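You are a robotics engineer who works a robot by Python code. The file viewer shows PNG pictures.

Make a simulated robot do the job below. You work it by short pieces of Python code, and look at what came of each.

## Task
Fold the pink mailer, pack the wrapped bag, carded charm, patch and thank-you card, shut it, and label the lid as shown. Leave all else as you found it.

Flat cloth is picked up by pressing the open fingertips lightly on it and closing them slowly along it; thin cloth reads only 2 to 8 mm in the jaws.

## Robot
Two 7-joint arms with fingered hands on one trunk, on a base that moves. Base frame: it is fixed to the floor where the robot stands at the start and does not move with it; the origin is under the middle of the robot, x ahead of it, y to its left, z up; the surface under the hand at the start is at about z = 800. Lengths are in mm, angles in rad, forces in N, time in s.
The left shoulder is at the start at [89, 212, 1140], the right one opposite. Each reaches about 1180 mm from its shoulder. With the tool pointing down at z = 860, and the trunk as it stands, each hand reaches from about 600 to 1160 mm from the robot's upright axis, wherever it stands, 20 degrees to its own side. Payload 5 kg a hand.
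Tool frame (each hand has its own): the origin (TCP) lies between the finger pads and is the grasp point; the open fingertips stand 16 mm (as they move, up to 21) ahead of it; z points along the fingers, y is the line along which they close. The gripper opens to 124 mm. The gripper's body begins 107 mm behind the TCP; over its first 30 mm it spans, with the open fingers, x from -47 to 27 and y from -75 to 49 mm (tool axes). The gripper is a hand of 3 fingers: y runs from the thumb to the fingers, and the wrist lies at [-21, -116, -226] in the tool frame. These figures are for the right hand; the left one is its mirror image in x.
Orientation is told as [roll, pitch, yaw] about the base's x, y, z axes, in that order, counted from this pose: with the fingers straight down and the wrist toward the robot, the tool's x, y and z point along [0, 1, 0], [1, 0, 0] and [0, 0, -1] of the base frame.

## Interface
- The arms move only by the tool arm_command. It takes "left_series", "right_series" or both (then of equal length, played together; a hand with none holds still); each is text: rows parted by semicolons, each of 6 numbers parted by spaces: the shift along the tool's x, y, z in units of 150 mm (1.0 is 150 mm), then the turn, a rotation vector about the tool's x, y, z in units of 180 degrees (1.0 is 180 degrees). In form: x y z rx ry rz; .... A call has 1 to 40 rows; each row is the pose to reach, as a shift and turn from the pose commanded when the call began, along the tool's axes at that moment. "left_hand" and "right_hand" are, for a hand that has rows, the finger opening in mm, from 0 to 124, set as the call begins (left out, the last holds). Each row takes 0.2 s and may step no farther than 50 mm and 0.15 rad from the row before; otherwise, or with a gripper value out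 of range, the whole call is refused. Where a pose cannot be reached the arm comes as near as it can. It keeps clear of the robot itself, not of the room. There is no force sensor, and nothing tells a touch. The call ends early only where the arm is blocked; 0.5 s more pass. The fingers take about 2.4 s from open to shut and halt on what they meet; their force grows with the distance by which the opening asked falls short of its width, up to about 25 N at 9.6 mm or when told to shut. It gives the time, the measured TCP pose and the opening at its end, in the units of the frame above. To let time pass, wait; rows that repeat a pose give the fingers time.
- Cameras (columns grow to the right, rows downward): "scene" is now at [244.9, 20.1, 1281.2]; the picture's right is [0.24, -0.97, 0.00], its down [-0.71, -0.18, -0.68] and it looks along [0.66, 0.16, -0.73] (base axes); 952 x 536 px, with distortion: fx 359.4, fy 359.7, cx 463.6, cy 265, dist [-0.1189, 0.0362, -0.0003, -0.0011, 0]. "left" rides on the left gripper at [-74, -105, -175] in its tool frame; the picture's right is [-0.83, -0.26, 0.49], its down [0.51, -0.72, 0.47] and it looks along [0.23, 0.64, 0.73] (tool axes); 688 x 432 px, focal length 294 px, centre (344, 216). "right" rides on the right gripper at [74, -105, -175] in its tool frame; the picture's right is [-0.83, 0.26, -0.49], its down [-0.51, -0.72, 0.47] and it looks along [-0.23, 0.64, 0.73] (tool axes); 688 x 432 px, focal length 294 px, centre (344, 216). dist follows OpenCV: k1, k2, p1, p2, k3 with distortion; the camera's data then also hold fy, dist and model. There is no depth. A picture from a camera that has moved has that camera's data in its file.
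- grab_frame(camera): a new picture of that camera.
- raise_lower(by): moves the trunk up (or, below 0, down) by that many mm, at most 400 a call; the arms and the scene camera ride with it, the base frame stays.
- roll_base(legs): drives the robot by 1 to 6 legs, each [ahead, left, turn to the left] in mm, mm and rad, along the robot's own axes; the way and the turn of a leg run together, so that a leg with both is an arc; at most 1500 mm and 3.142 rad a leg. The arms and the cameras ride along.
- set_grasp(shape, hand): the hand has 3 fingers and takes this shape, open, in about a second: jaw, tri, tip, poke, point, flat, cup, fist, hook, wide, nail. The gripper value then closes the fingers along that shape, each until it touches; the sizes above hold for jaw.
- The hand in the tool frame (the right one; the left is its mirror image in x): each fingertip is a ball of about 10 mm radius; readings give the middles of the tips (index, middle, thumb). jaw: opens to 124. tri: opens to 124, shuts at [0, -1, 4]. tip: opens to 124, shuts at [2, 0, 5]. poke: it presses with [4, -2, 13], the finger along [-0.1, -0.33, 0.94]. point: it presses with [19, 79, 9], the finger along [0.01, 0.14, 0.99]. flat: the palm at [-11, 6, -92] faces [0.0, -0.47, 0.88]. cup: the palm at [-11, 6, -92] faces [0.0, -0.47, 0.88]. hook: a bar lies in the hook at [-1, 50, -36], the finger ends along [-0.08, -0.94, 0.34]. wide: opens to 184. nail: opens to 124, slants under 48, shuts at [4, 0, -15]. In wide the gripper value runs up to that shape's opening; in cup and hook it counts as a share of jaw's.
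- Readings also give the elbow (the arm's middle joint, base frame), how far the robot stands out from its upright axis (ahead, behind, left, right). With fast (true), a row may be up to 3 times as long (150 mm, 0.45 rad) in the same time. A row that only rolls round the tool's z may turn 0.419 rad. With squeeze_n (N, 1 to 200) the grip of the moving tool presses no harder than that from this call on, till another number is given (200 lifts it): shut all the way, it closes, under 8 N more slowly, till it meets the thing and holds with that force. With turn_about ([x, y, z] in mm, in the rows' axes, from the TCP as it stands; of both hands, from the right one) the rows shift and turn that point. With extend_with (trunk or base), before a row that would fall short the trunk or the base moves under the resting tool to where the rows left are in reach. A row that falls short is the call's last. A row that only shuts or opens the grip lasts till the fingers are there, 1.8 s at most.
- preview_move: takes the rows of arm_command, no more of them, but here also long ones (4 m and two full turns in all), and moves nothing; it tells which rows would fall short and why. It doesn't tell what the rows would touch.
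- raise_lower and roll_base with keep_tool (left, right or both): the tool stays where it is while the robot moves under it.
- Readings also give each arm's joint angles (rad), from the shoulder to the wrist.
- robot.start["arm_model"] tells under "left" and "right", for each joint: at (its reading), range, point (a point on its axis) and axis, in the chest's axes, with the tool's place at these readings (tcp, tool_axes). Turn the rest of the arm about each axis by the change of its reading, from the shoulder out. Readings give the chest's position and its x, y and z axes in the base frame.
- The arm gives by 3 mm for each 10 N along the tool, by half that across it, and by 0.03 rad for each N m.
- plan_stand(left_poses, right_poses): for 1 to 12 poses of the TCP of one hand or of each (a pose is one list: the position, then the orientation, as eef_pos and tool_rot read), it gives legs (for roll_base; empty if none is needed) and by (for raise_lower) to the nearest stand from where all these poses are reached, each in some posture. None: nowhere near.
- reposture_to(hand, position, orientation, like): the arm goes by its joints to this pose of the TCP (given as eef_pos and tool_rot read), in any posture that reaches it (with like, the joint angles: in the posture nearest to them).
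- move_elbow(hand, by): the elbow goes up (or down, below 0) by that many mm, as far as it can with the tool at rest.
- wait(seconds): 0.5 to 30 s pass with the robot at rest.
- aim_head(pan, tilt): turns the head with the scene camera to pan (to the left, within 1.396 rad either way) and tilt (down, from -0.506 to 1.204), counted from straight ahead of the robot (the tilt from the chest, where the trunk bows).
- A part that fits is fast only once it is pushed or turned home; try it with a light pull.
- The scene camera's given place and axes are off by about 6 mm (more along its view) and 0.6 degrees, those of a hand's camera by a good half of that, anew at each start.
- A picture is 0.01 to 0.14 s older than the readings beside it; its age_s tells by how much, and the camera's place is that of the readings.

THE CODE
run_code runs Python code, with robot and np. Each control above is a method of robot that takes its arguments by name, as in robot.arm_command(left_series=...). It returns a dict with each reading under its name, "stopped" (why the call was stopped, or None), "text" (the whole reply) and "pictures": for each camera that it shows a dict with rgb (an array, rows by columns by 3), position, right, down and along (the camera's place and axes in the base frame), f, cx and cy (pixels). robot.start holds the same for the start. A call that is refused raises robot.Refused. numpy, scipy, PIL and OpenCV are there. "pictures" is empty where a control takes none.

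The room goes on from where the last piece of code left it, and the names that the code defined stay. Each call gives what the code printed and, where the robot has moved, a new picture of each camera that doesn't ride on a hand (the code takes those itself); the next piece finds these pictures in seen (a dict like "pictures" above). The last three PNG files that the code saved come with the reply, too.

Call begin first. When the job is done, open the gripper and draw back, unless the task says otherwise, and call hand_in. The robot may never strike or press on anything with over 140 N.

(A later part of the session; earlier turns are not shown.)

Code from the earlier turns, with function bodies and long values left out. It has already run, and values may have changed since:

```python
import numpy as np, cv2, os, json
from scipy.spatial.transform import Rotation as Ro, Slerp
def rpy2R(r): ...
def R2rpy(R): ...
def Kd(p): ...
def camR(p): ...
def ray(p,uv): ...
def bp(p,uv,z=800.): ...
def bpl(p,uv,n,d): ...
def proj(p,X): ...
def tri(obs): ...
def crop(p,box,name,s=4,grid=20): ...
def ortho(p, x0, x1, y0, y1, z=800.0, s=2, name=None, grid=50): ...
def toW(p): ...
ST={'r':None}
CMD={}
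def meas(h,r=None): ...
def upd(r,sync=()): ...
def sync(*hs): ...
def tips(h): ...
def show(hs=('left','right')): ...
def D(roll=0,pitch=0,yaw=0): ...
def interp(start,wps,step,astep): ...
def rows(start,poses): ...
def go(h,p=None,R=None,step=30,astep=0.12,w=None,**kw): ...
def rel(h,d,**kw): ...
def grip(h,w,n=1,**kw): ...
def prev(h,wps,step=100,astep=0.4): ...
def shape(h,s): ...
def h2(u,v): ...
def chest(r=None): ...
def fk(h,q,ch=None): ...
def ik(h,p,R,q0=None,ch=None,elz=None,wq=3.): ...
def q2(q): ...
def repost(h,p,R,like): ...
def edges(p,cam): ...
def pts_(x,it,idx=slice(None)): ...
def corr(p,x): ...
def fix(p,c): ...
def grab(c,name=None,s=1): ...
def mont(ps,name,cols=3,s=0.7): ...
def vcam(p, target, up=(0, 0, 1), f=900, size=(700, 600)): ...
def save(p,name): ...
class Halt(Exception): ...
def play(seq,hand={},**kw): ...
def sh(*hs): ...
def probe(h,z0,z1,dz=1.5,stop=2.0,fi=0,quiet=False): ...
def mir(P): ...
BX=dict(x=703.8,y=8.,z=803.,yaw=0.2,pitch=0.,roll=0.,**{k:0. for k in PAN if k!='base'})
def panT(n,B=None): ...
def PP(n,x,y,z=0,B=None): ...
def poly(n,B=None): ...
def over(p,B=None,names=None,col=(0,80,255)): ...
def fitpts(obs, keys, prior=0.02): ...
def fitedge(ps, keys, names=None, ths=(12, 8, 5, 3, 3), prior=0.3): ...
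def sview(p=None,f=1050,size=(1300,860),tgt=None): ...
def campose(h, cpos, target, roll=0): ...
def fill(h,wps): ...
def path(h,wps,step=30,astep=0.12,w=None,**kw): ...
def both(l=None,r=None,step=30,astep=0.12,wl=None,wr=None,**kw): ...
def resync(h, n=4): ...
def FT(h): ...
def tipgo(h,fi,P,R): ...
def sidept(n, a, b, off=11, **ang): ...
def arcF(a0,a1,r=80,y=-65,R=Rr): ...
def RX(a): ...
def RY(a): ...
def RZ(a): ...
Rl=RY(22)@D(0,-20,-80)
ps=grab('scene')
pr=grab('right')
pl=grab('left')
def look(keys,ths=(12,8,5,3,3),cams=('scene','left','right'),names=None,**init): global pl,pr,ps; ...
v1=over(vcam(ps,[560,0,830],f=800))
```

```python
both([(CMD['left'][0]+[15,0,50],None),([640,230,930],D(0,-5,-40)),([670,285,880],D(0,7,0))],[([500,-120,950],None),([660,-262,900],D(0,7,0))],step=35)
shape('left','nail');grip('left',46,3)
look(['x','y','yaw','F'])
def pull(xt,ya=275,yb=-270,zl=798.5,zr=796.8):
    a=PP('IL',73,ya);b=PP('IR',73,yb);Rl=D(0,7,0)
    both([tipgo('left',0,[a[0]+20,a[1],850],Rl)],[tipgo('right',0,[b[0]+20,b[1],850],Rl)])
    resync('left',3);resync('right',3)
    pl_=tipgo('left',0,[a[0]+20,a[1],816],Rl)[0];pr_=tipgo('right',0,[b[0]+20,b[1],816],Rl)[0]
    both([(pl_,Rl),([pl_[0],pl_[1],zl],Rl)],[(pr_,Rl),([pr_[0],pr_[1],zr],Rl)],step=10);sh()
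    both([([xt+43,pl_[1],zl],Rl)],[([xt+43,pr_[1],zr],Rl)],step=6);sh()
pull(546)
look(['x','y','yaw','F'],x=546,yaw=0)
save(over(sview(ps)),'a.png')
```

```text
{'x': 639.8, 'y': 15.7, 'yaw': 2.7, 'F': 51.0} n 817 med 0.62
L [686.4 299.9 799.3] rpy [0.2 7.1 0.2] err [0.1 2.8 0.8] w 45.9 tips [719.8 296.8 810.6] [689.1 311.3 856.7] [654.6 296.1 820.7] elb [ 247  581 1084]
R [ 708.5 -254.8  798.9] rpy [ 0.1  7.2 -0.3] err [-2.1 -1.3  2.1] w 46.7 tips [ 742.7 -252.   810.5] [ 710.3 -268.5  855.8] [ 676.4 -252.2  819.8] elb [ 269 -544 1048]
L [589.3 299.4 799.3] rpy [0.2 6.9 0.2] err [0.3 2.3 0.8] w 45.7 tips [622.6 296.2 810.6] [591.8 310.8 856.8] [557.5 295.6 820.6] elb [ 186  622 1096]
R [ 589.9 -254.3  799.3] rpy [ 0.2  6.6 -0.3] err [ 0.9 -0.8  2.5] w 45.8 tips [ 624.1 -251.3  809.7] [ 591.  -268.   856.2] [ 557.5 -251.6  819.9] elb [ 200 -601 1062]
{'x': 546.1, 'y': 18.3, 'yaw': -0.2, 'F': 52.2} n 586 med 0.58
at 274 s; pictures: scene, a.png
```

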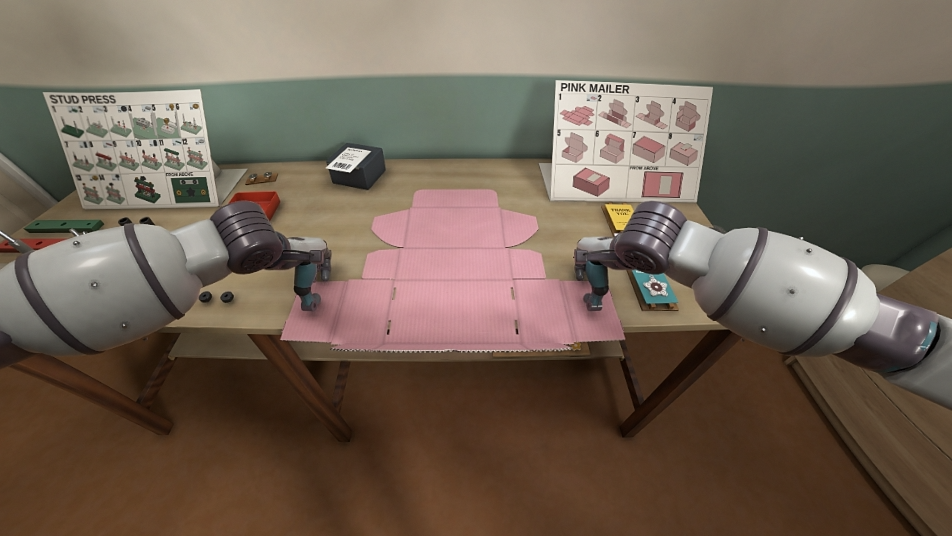

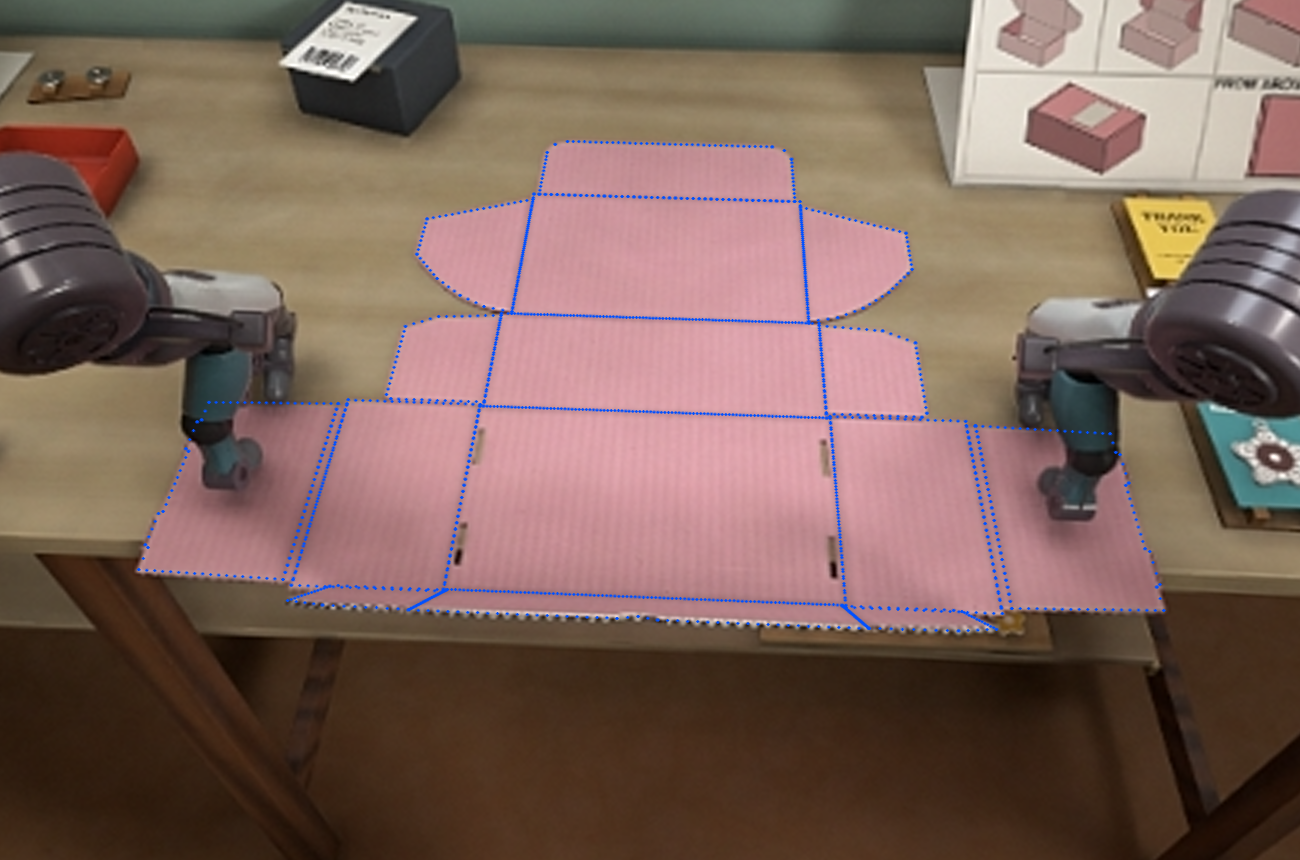

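```python
both([(CMD['left'][0]+[8,0,10],None),(CMD['left'][0]+[8,0,90],None)],[(CMD['right'][0]+[8,0,10],None),(CMD['right'][0]+[8,0,110],None)],step=25)
shape('left','poke');shape('right','hook');print(FT('right'),ST['r']['right_width'])
Rl=D(0,-25,-85)
print(prev('right',[([950,0,900],D(0,5,5)),([990,0,820],D(0,5,5))]))
both([tipgo('left',0,[482,100,870],Rl)],[([800,-60,930],D(0,5,5))],step=35)
resync('left',3)
path('left',[tipgo('left',0,[482,100,818],Rl)],step=15); sh()
look(None)
mont([vcam(ps,[640,0,830],f=700),pl,pr],'a.png',2,1)
```

```text
[[ 11.8  44.5 -18. ]
 [-15.1  48.7 -10.1]
 [ 62.2  60.4 -52.2]] 39.9
right hand would fall short: row 6 (row 6: the arm is stretched; short by 43.0 mm and 0.0 rad; the last pose is in reach with the trunk moved by -100.0 mm; with extend_with the robot looks for a place from which the rows are in reach)
right fingertips at the last pose, as now bent (base frame): [[980.0, 327.0, 831.0], [994.0, 303.0, 823.0], [978.0, 380.0, 865.0]]
L [486.1 105.2 819.5] rpy [ -0.1 -24.7 -85. ] err [-0.7  2.1 -1.3] w 0.2 tips [481.3 102.1 816.7] [496.  134.4 869.9] [476.1 129.3 863.1] elb [ 179  610 1052]
R [798.3 -61.9 927.6] rpy [0.1 5.3 4.8] err [-1.7 -1.9 -2.4] w 39.8 tips [841.6 -45.9 943.8] [846.7 -72.7 935.2] [857.5   5.1 972.3] elb [ 398 -402 1088]
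at 284 s; pictures: scene, a.png
```

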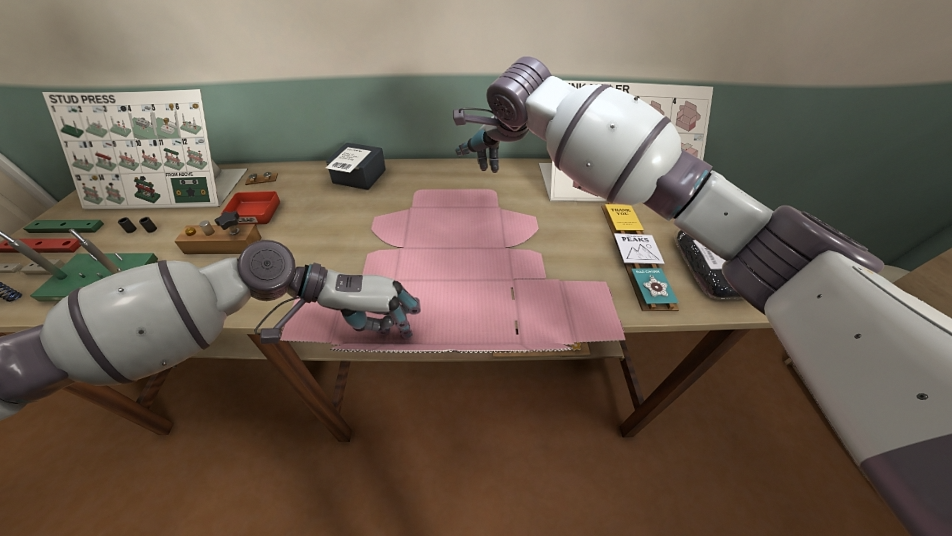

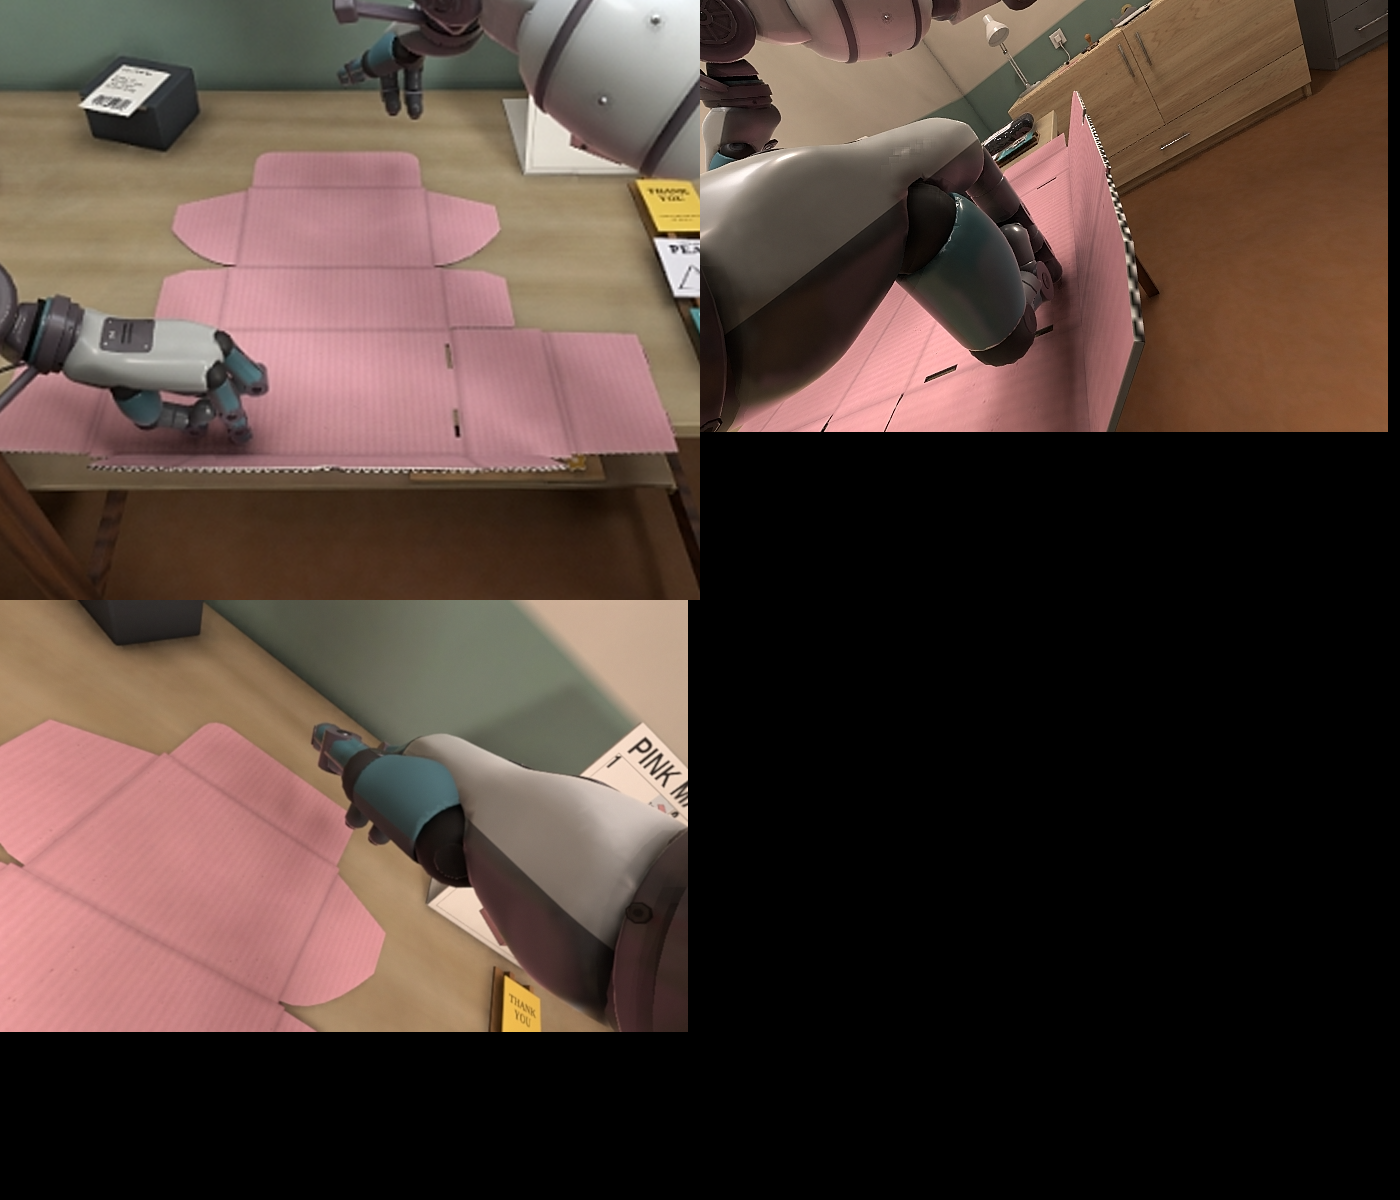

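```python
Rr=D(0,2,0)
wp=[tipgo('right',0,[978,20,900],Rr),tipgo('right',0,[978,20,826],Rr)]
print(prev('right',wp))
path('right',wp,step=25); sh('right')
BX['pitch']=0
for z in [813,811,809.5]:
    path('left',[tipgo('left',0,[482,100,z],Rl)],step=3); sh('left')
look(None)
mont([over(vcam(ps,[740,0,830],f=800)),over(pr)],'a.png',2,1)
```

```text
every row is in reach
right fingertips at the last pose, as now bent (base frame): [[925.0, 313.0, 823.0], [936.0, 289.0, 815.0], [928.0, 367.0, 854.0]]
R [931.9   6.3 803.1] rpy [-0.   2.2 -0.3] err [-2.6 -1.4 -4.2] w 39.8 tips [975.5  18.4 821.7] [978.8  -8.7 813.2] [994.3  67.9 851.2] elb [ 436 -224 1076]
L [486.1 105.6 815.6] rpy [ -0.  -24.6 -85. ] err [-0.6  2.5 -0.2] w 0.2 tips [481.4 102.5 812.8] [495.9 134.7 866.1] [476.  129.6 859.3] elb [ 178  608 1048]
L [485.8 105.6 813.3] rpy [ -0.1 -24.7 -85. ] err [-1.   2.5 -0.5] w 0.2 tips [481.9 102.6 810.3] [495.7 134.8 863.7] [475.8 129.7 856.9] elb [ 176  611 1049]
L [485.7 106.2 812.9] rpy [ -0.2 -24.8 -85. ] err [-0.1  3.1  0.4] w 0.2 tips [481.9 103.1 809.9] [495.8 135.4 863.2] [475.8 130.3 856.5] elb [ 175  607 1049]
at 289 s; pictures: scene, a.png
```

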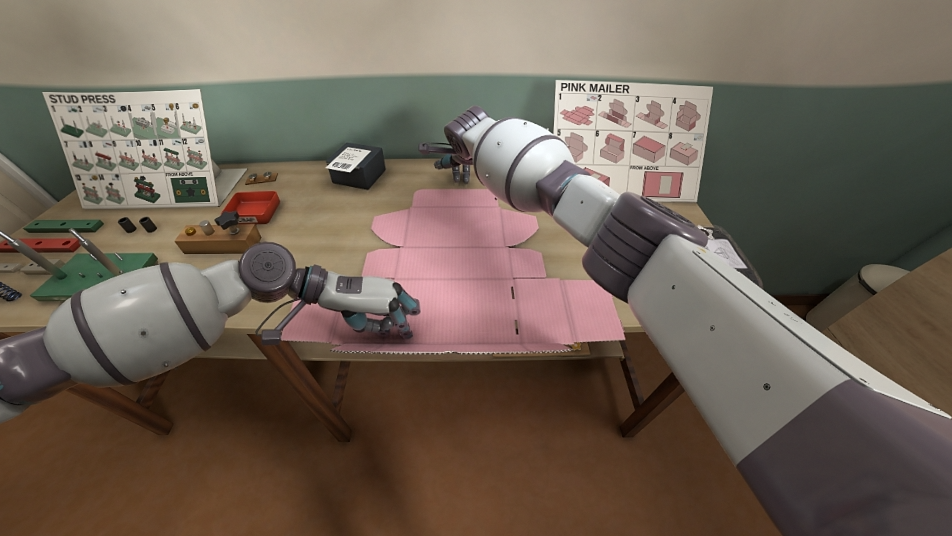

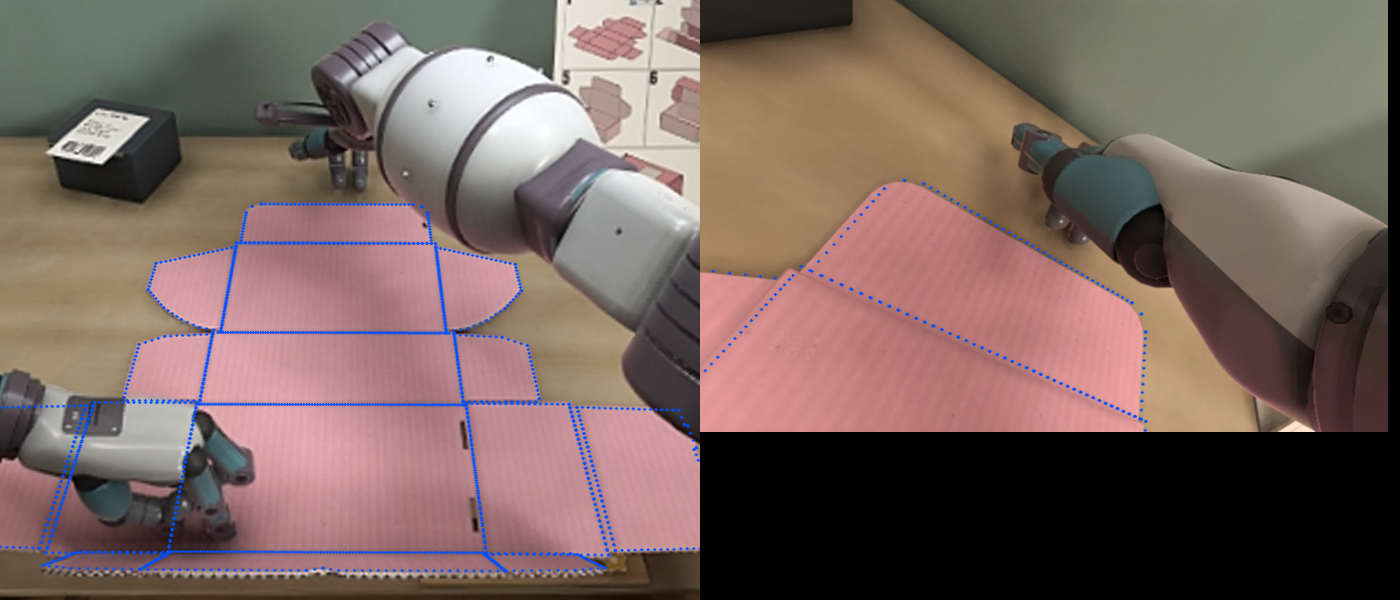

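```python
for dz in [1.5,1.5]:
    rel('left',[0,0,-dz]); sh('left')
look(None)
mont([over(vcam(ps,[740,0,830],f=800)),over(pr)],'a.png',2,1)
```

```text
L [486.8 106.6 813.3] rpy [ -0.2 -24.8 -85. ] err [1.  3.5 2.3] w 0.2 tips [483.  103.5 810.3] [496.8 135.8 863.6] [476.9 130.7 856.9] elb [ 178  607 1048]
L [486.  106.7 811.7] rpy [ -0.1 -24.8 -85. ] err [0.2 3.6 2.2] w 0.2 tips [482.3 102.8 808.7] [495.9 136.  862.1] [476.  130.8 855.3] elb [ 173  612 1048]
at 290 s; pictures: scene, a.png
```

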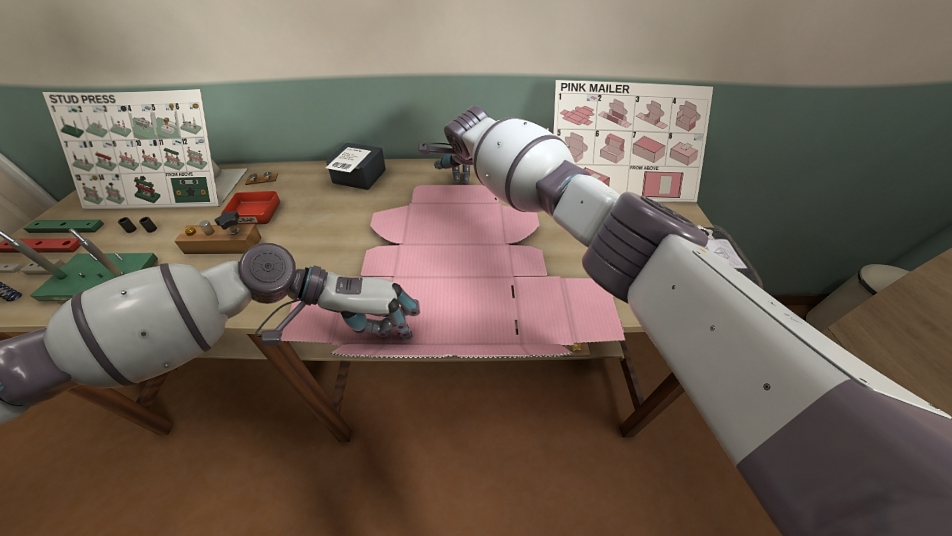

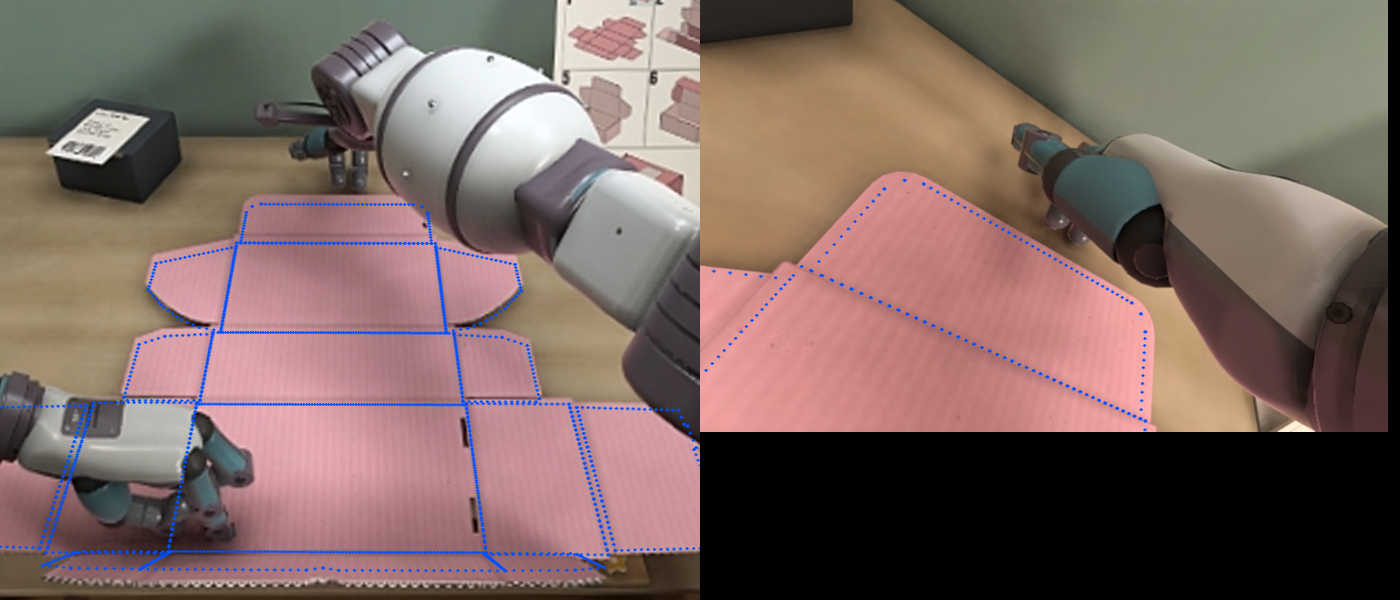

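```python
rel('left',[0,0,-2.2]); sh('left')
look(['x','z','pitch','B','lid','y'],pitch=-7,z=807,B=-2,ths=(25,15,8,5,3))
print(PP('T',406,0))
mont([over(vcam(ps,[740,0,830],f=800)),over(pr)],'a.png',2,1)
```

```text
L [485.8 106.9 811.2] rpy [  0.1 -24.9 -85. ] err [-0.1  3.8  3.9] w 0.2 tips [482.1 103.  808.2] [495.4 136.3 861.5] [475.5 131.1 854.7] elb [ 175  608 1046]
{'x': 542.3, 'z': 809.0, 'pitch': -6.1, 'B': -4.1, 'lid': 1.8, 'y': 19.9} n 656 med 0.75
[947.3  18.4 836.5]
at 290 s; pictures: scene, a.png
```

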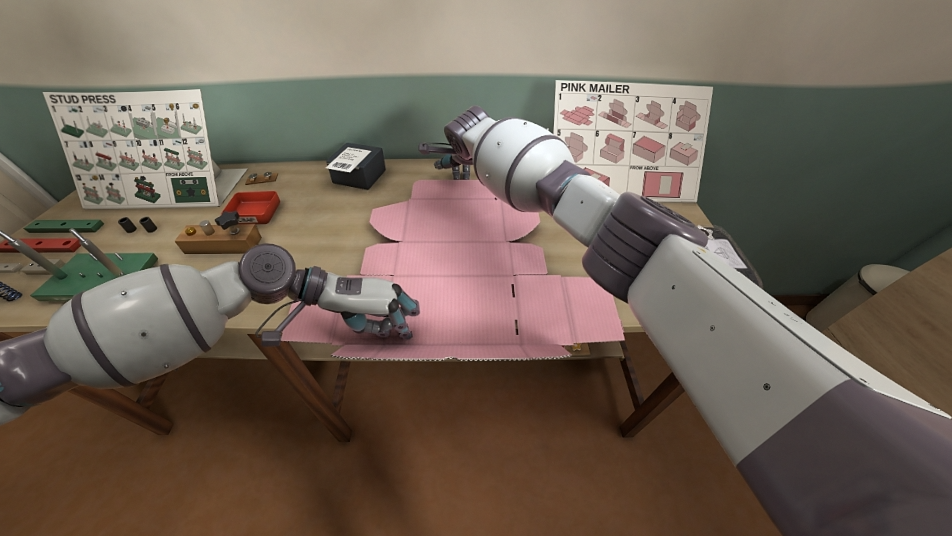

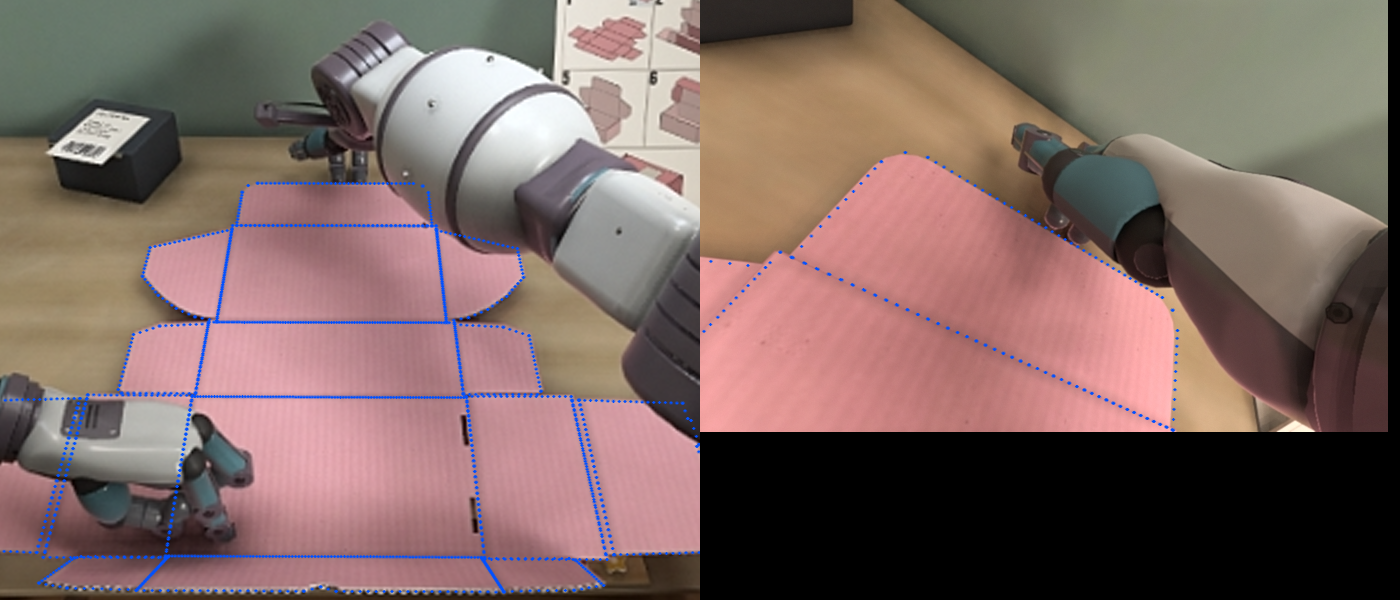

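```python
rel('right',[0,0,2]);rel('left',[0,0,-2.0]); sh('left')
look(['x','z','pitch','B','lid','y'],pitch=-8,z=810,ths=(20,12,8,5,3))
e=PP('T',406,0);print(e)
assert e[2]>843
resync('right',2)
t=tips('right')[0]
rel('right',[e[0]-14-t[0],0,0],step=8); sh('right')
look(None);v=vcam(pr,e,f=600)
rel('right',[-2,0,28],step=8); sh('right')
look(None)
mont([v,vcam(pr,e+[0,0,10],f=600)],'a.png',2,1)
```

```text
L [485.7 106.6 809.9] rpy [  0.1 -24.9 -85. ] err [-0.2  3.5  4.6] w 0.2 tips [482.  102.7 806.9] [495.3 136.  860.2] [475.4 130.8 853.4] elb [ 175  607 1048]
{'x': 540.6, 'z': 813.8, 'pitch': -11.1, 'B': -16.1, 'lid': 19.5, 'y': 19.6} n 599 med 0.68
[937.3  18.1 878.4]
R [880.1   2.1 807.7] rpy [ 0.2  2.1 -0.9] err [ 0.3 -2.7  1.2] w 39.8 tips [923.8  13.1 826.6] [926.8 -13.4 817.8] [943.   62.1 857.3] elb [ 421 -284 1053]
R [878.9   3.6 834.7] rpy [ 0.1  2.2 -0.6] err [ 1.1 -1.2  0.2] w 39.8 tips [922.  15. 853.] [925.6 -11.8 844.8] [940.7  64.7 883.8] elb [ 423 -288 1064]
at 297 s; pictures: scene, a.png
```

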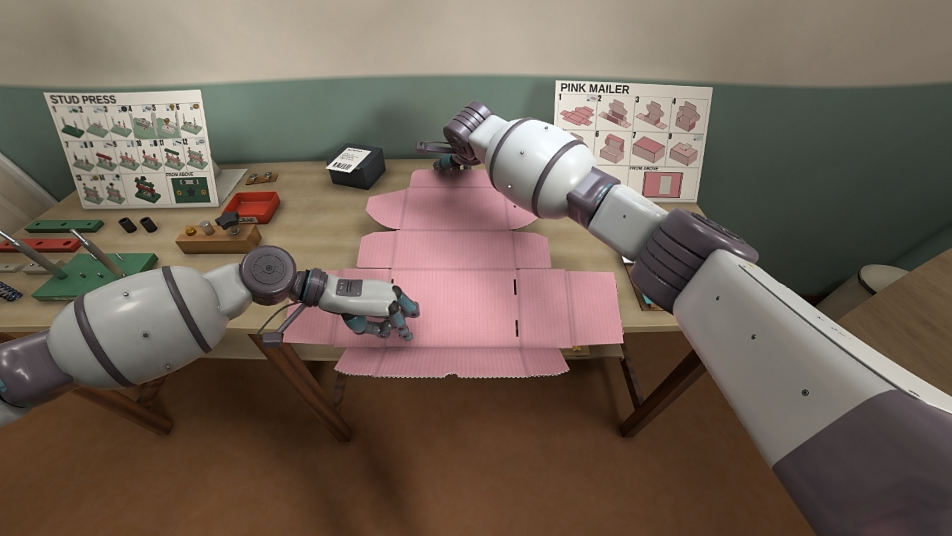

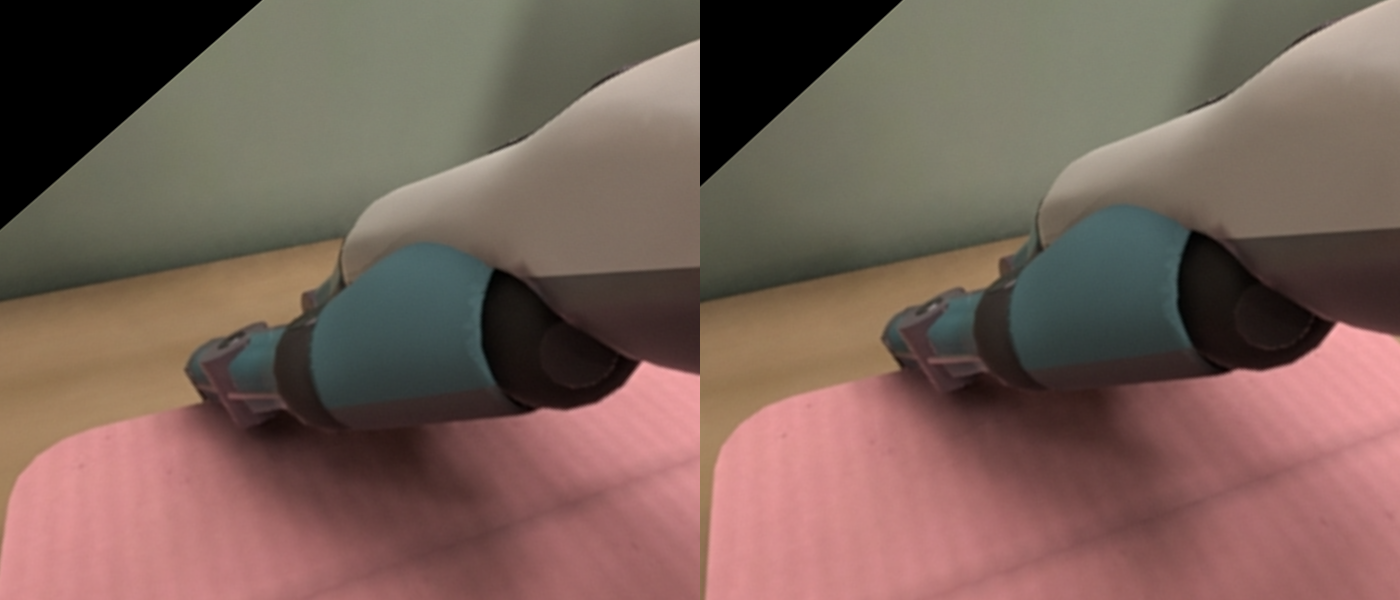

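```python
rel('left',[0,0,6],step=2);rel('left',[0,0,20],step=6)
look(['x','y','yaw','z','pitch','B','lid','F'],pitch=-5,z=806,B=3,lid=0,x=540,ths=(20,12,8,5,3))
print(PP('T',406,0));sh()
mont([over(vcam(ps,[640,0,830],f=700)),over(pr)],'a.png',2,1)
```

```text
{'x': 531.9, 'y': 18.2, 'yaw': -0.2, 'z': 809.8, 'pitch': -9.1, 'B': 2.4, 'lid': -4.0, 'F': 54.1} n 631 med 0.56
[932.9  16.9 872.3]
L [487.4 104.9 829.4] rpy [  0.1 -24.5 -85. ] err [ 1.6  1.8 -1.9] w 0.2 tips [482.1 101.7 826.7] [497.1 134.  879.9] [477.  127.8 873.5] elb [ 179  611 1056]
R [881.1   5.4 833.5] rpy [-0.3  2.2 -0.2] err [ 3.4  0.6 -1. ] w 39.9 tips [924.6  16.2 851.5] [928.   -9.6 843.7] [942.5  67.3 882.1] elb [ 423 -288 1064]
at 299 s; pictures: scene, a.png
```

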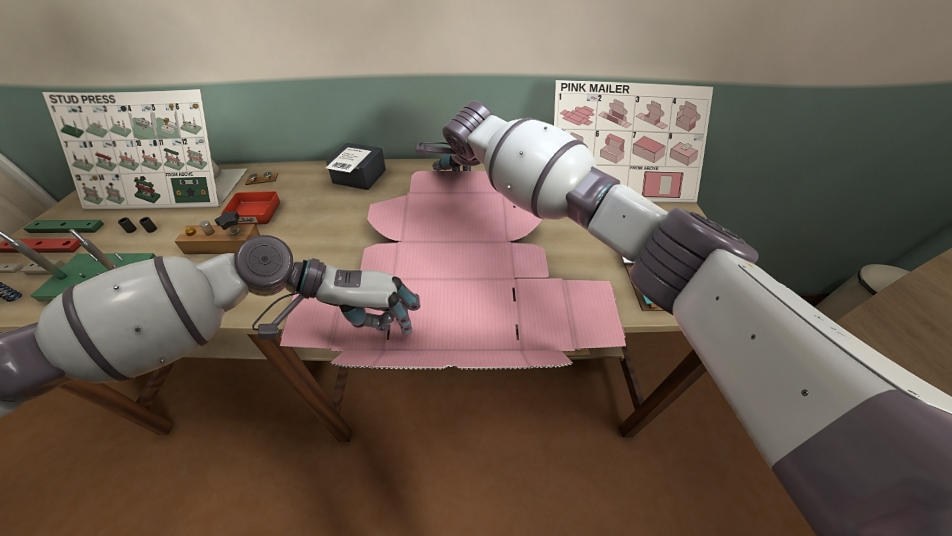

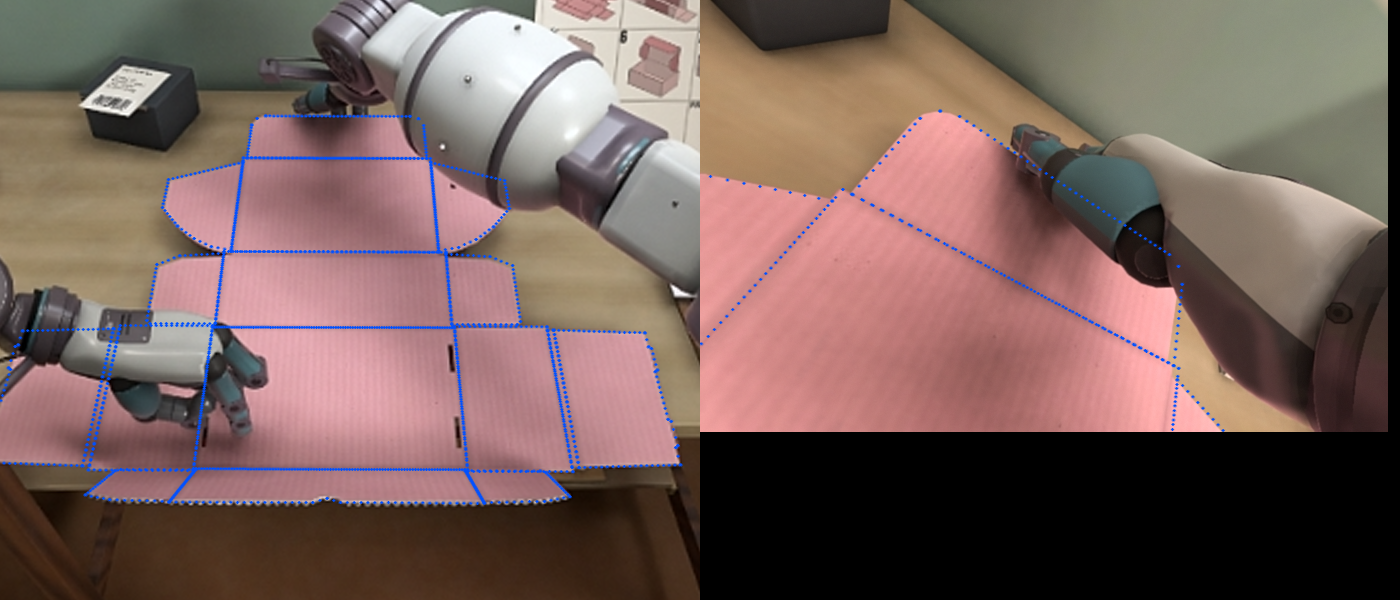

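```python
Rl=RY(-12)@D(0,-20,-90)
path('left',[tipgo('left',0,[500,90,850],Rl),tipgo('left',0,[562,50,850],Rl),tipgo('left',0,[562,50,826],Rl)],step=20)
both([tipgo('left',0,[562,50,816],Rl)],[(CMD['right'][0]+[-8,0,-3],None)],step=3)
both([tipgo('left',0,[562,50,807],Rl)],[(CMD['right'][0]+[-8,0,0],None)],step=3)
sh()
look(['x','y','yaw','B','lid','F'],pitch=0,z=802,B=8,lid=5,x=533,ths=(20,12,8,5,3))
print(PP('T',406,0))
mont([over(vcam(ps,[640,0,830],f=700)),over(pr)],'a.png',2,1)
```

```text
L [567.5  57.5 816.1] rpy [ 12.8 -19.5 -94.3] err [1.9 4.5 6. ] w 0.2 tips [563.9  54.4 813. ] [568.5  81.5 870.1] [549.2  78.5 859.1] elb [ 248  559 1034]
R [863.2   4.7 832.1] rpy [-0.1  2.2 -0.5] err [ 1.4 -0.1  0.6] w 39.9 tips [907.9  16.1 850.6] [910.  -10.5 842.2] [924.9  66.2 880.9] elb [ 420 -301 1057]
{'x': 522.1, 'y': 19.2, 'yaw': -0.2, 'B': 8.1, 'lid': 6.0, 'F': 54.0} n 659 med 0.94
[920.2  18.  871.9]
at 304 s; pictures: scene, a.png
```

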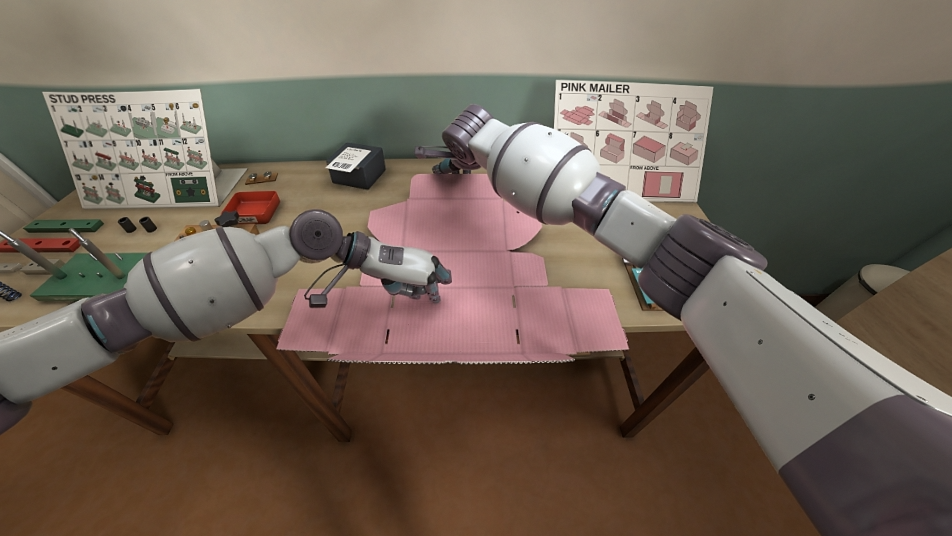

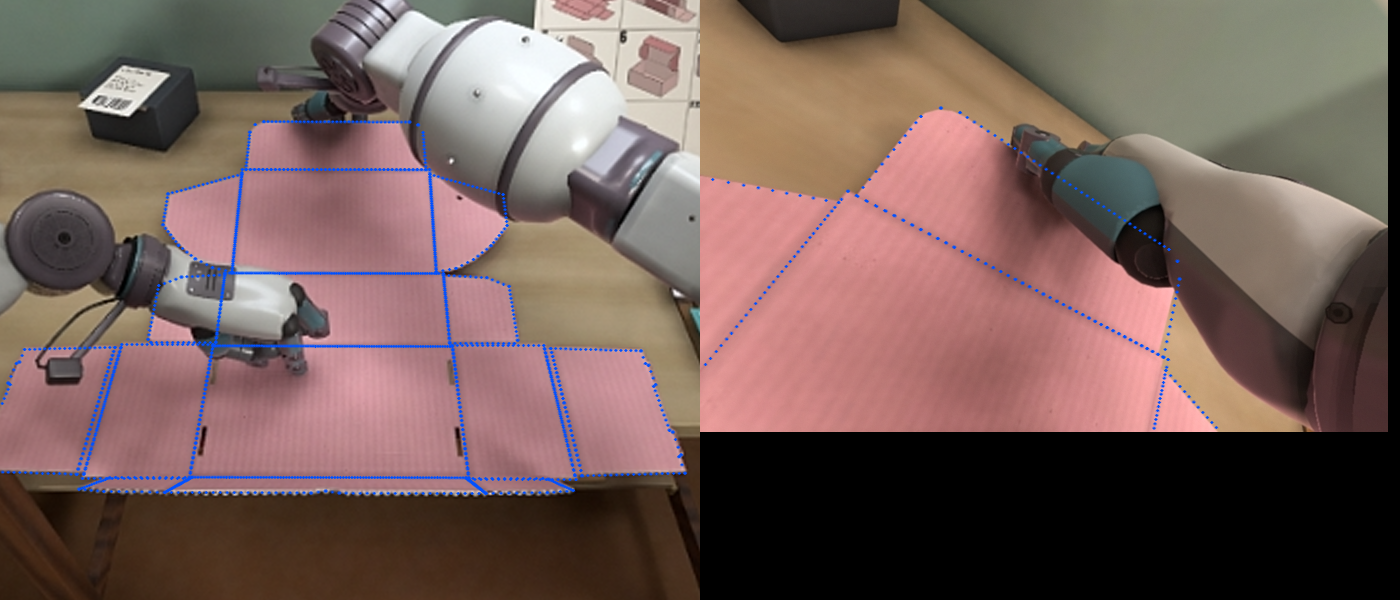

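```python
def chainE(b,el=None):
    el=min(b,42) if el is None else el
    B=dict(BX,B=b,lid=0.72*el,T=0.26*el)
    return B
def hookpt(b,s=14,el=None): 
    return PP('T',406-s,-2,-12-6*max(0,1-b/20),chainE(b,el))
print(hookpt(8),tips('right')[0])
resync('right',2)
Rr=CMD['right'][1]
wp=[tipgo('right',0,hookpt(b),Rr) for b in np.arange(10,78,6)]
print(prev('right',wp))
path('right',[tipgo('right',0,hookpt(b),Rr) for b in np.arange(10,41,3)],step=14); sh()
look(['x','y','yaw','B','lid','T'],B=40,lid=28,T=10,ths=(20,12,8,5,3))
print(PP('T',406,0))
mont([over(vcam(ps,[640,0,900],f=600)),over(pr)],'a.png',2,1)
```

```text
[910.5  16.  854.5] [907.9  16.1 850.6]
every row is in reach
right fingertips at the last pose, as now bent (base frame): [[529.0, 187.0, 1103.0], [541.0, 163.0, 1095.0], [532.0, 241.0, 1135.0]]
L [566.9  54.9 816.9] rpy [ 12.8 -19.6 -94.3] err [1.2 1.8 6.8] w 0.2 tips [563.6  51.9 813. ] [567.9  79.  870.8] [548.5  76.  859.9] elb [ 246  560 1036]
R [ 712.4    6.1 1048.6] rpy [-0.3  2.  -0.3] err [ 0.5  0.6 -1. ] w 39.8 tips [ 755.4   17.7 1066.4] [ 759.2   -9.  1058.9] [ 773.3   68.4 1097.3] elb [ 419 -384 1127]
{'x': 521.8, 'y': 18.8, 'yaw': -0.2, 'B': 50.6, 'lid': 15.6, 'T': 5.6} n 811 med 0.63
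[ 747.5   17.9 1091.3]
at 311 s; pictures: scene, a.png
```

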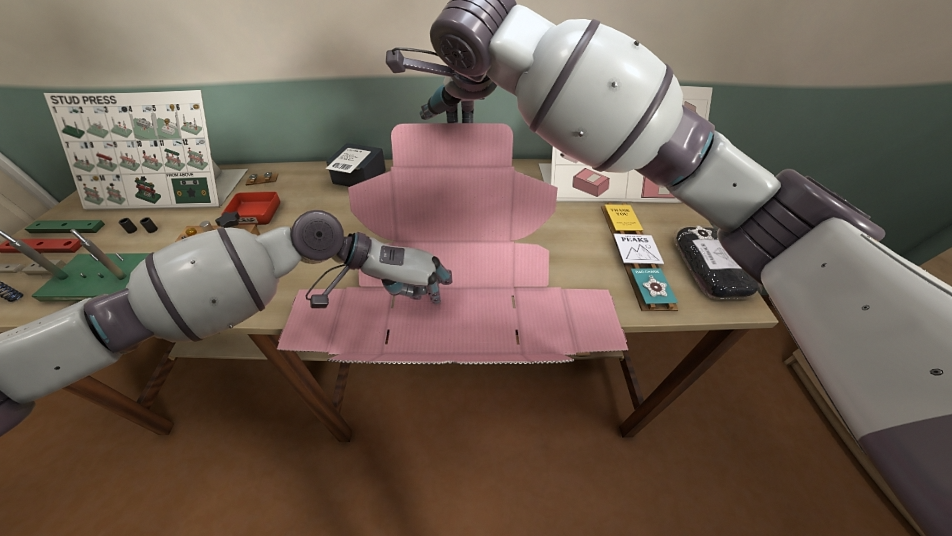

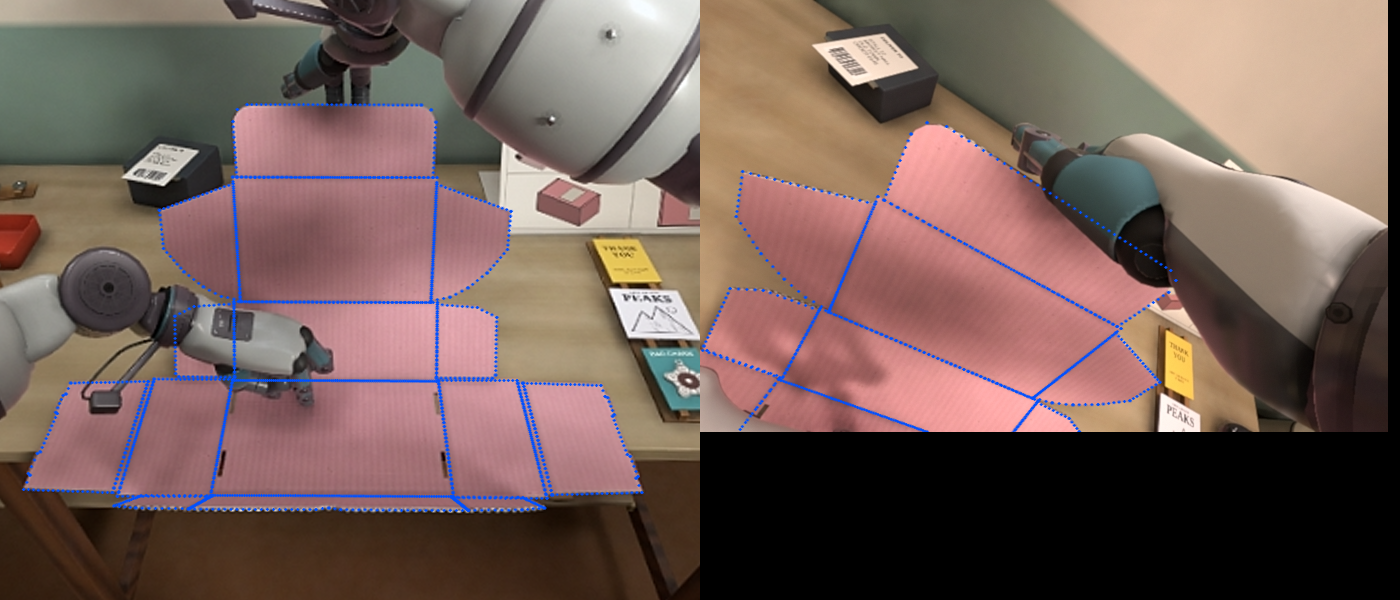

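```python
def wrist(h):
    p,R=meas(h);return p+R@np.array([21 if h=='left' else -21,-116,-226])
print(wrist('left'),poly('WL',chainE(85,22)).round(0).tolist())
path('right',[tipgo('right',0,hookpt(b,17,22),Rr) for b in np.arange(53,81,3)],step=14); sh()
look(['x','y','yaw','B','lid','T'],B=80,lid=16,T=6,ths=(20,12,8,5,3))
print(PP('T',406,0))
mont([over(vcam(ps,[640,0,900],f=600)),over(pl)],'a.png',2,1)
```

```text
[551.1 241.3 990. ] [[608.0, 135.0, 901.0], [607.0, 158.0, 906.0], [605.0, 179.0, 918.0], [601.0, 201.0, 936.0], [596.0, 224.0, 965.0], [587.0, 224.0, 1010.0], [581.0, 136.0, 1041.0]]
L [566.8  54.5 817.3] rpy [ 12.9 -19.6 -94.3] err [1.2 1.4 7.2] w 0.2 tips [563.6  51.5 813.4] [567.8  78.6 871.2] [548.5  75.6 860.2] elb [ 246  555 1034]
R [ 556.     3.  1091.7] rpy [-0.2  1.9 -0.2] err [-0.9 -2.  -3.1] w 39.7 tips [ 599.    14.7 1109.6] [ 602.8  -11.9 1102.1] [ 616.8   65.4 1140.5] elb [ 404 -437 1189]
{'x': 522.1, 'y': 19.2, 'yaw': -0.2, 'B': 81.4, 'lid': 15.5, 'T': 3.2} n 801 med 0.64
[ 581.9   18.9 1127.1]
at 315 s; pictures: scene, a.png
```

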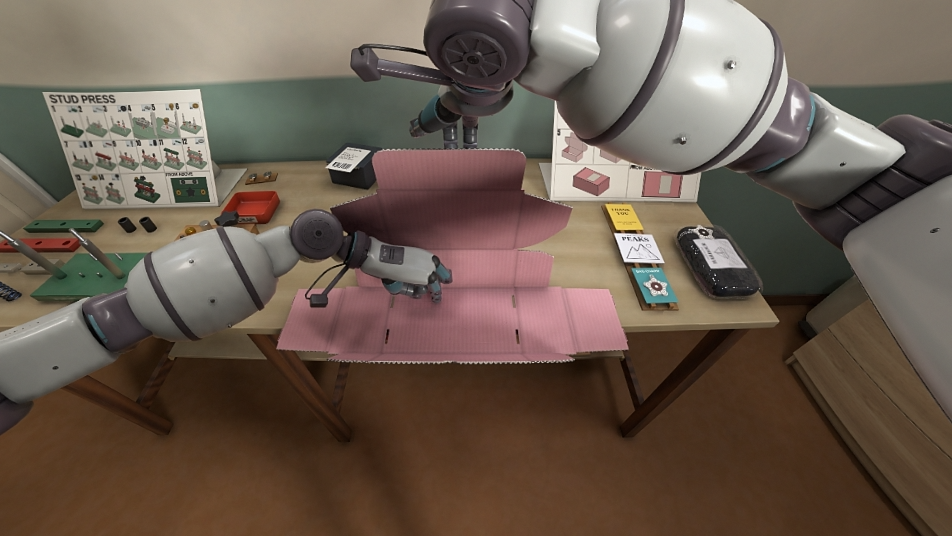

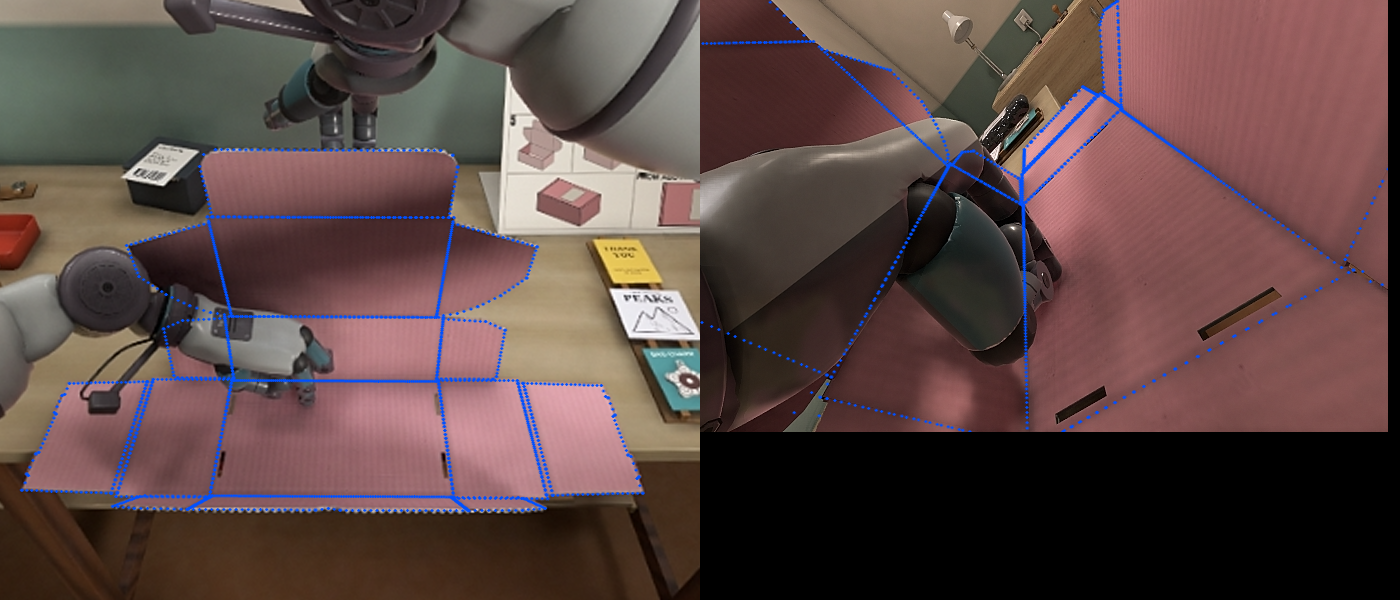

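```python
path('right',[tipgo('right',0,hookpt(b,14,22*(b-42)/39),Rr) for b in np.arange(78,47,-3)],step=18); sh('right')
look(['x','y','yaw','B','lid','T'],B=48,lid=3,T=0,ths=(20,12,8,5,3))
path('right',[tipgo('right',0,hookpt(b,10,0),Rr) for b in [44,41,38]],step=10); sh('right')
look(['x','y','yaw','B','lid','T'],B=43,lid=0,T=0,ths=(20,12,8,5,3))
print(PP('T',406,0))
mont([over(vcam(ps,[640,0,900],f=600)),over(pr)],'a.png',2,1)
```

```text
R [ 768.     4.9 1015.4] rpy [-0.2  2.1 -0.3] err [-0.4  0.4 -1.9] w 39.7 tips [ 811.1   16.6 1033.2] [ 814.8  -10.1 1025.6] [ 829.    67.2 1064. ] elb [ 427 -381 1163]
{'x': 521.7, 'y': 19.4, 'yaw': -0.3, 'B': 46.3, 'lid': 4.2, 'T': 6.1} n 674 med 1.02
R [812.8   4.2 969.9] rpy [-0.2  2.1 -0.3] err [-1.6  0.  -1.1] w 39.7 tips [855.9  15.9 987.7] [859.7 -10.8 980.1] [ 873.9   66.5 1018.5] elb [ 428 -355 1143]
{'x': 522.1, 'y': 18.3, 'yaw': -0.2, 'B': 44.0, 'lid': -0.7, 'T': 6.3} n 645 med 0.76
[ 831.8   17.5 1034. ]
at 323 s; pictures: scene, a.png
```

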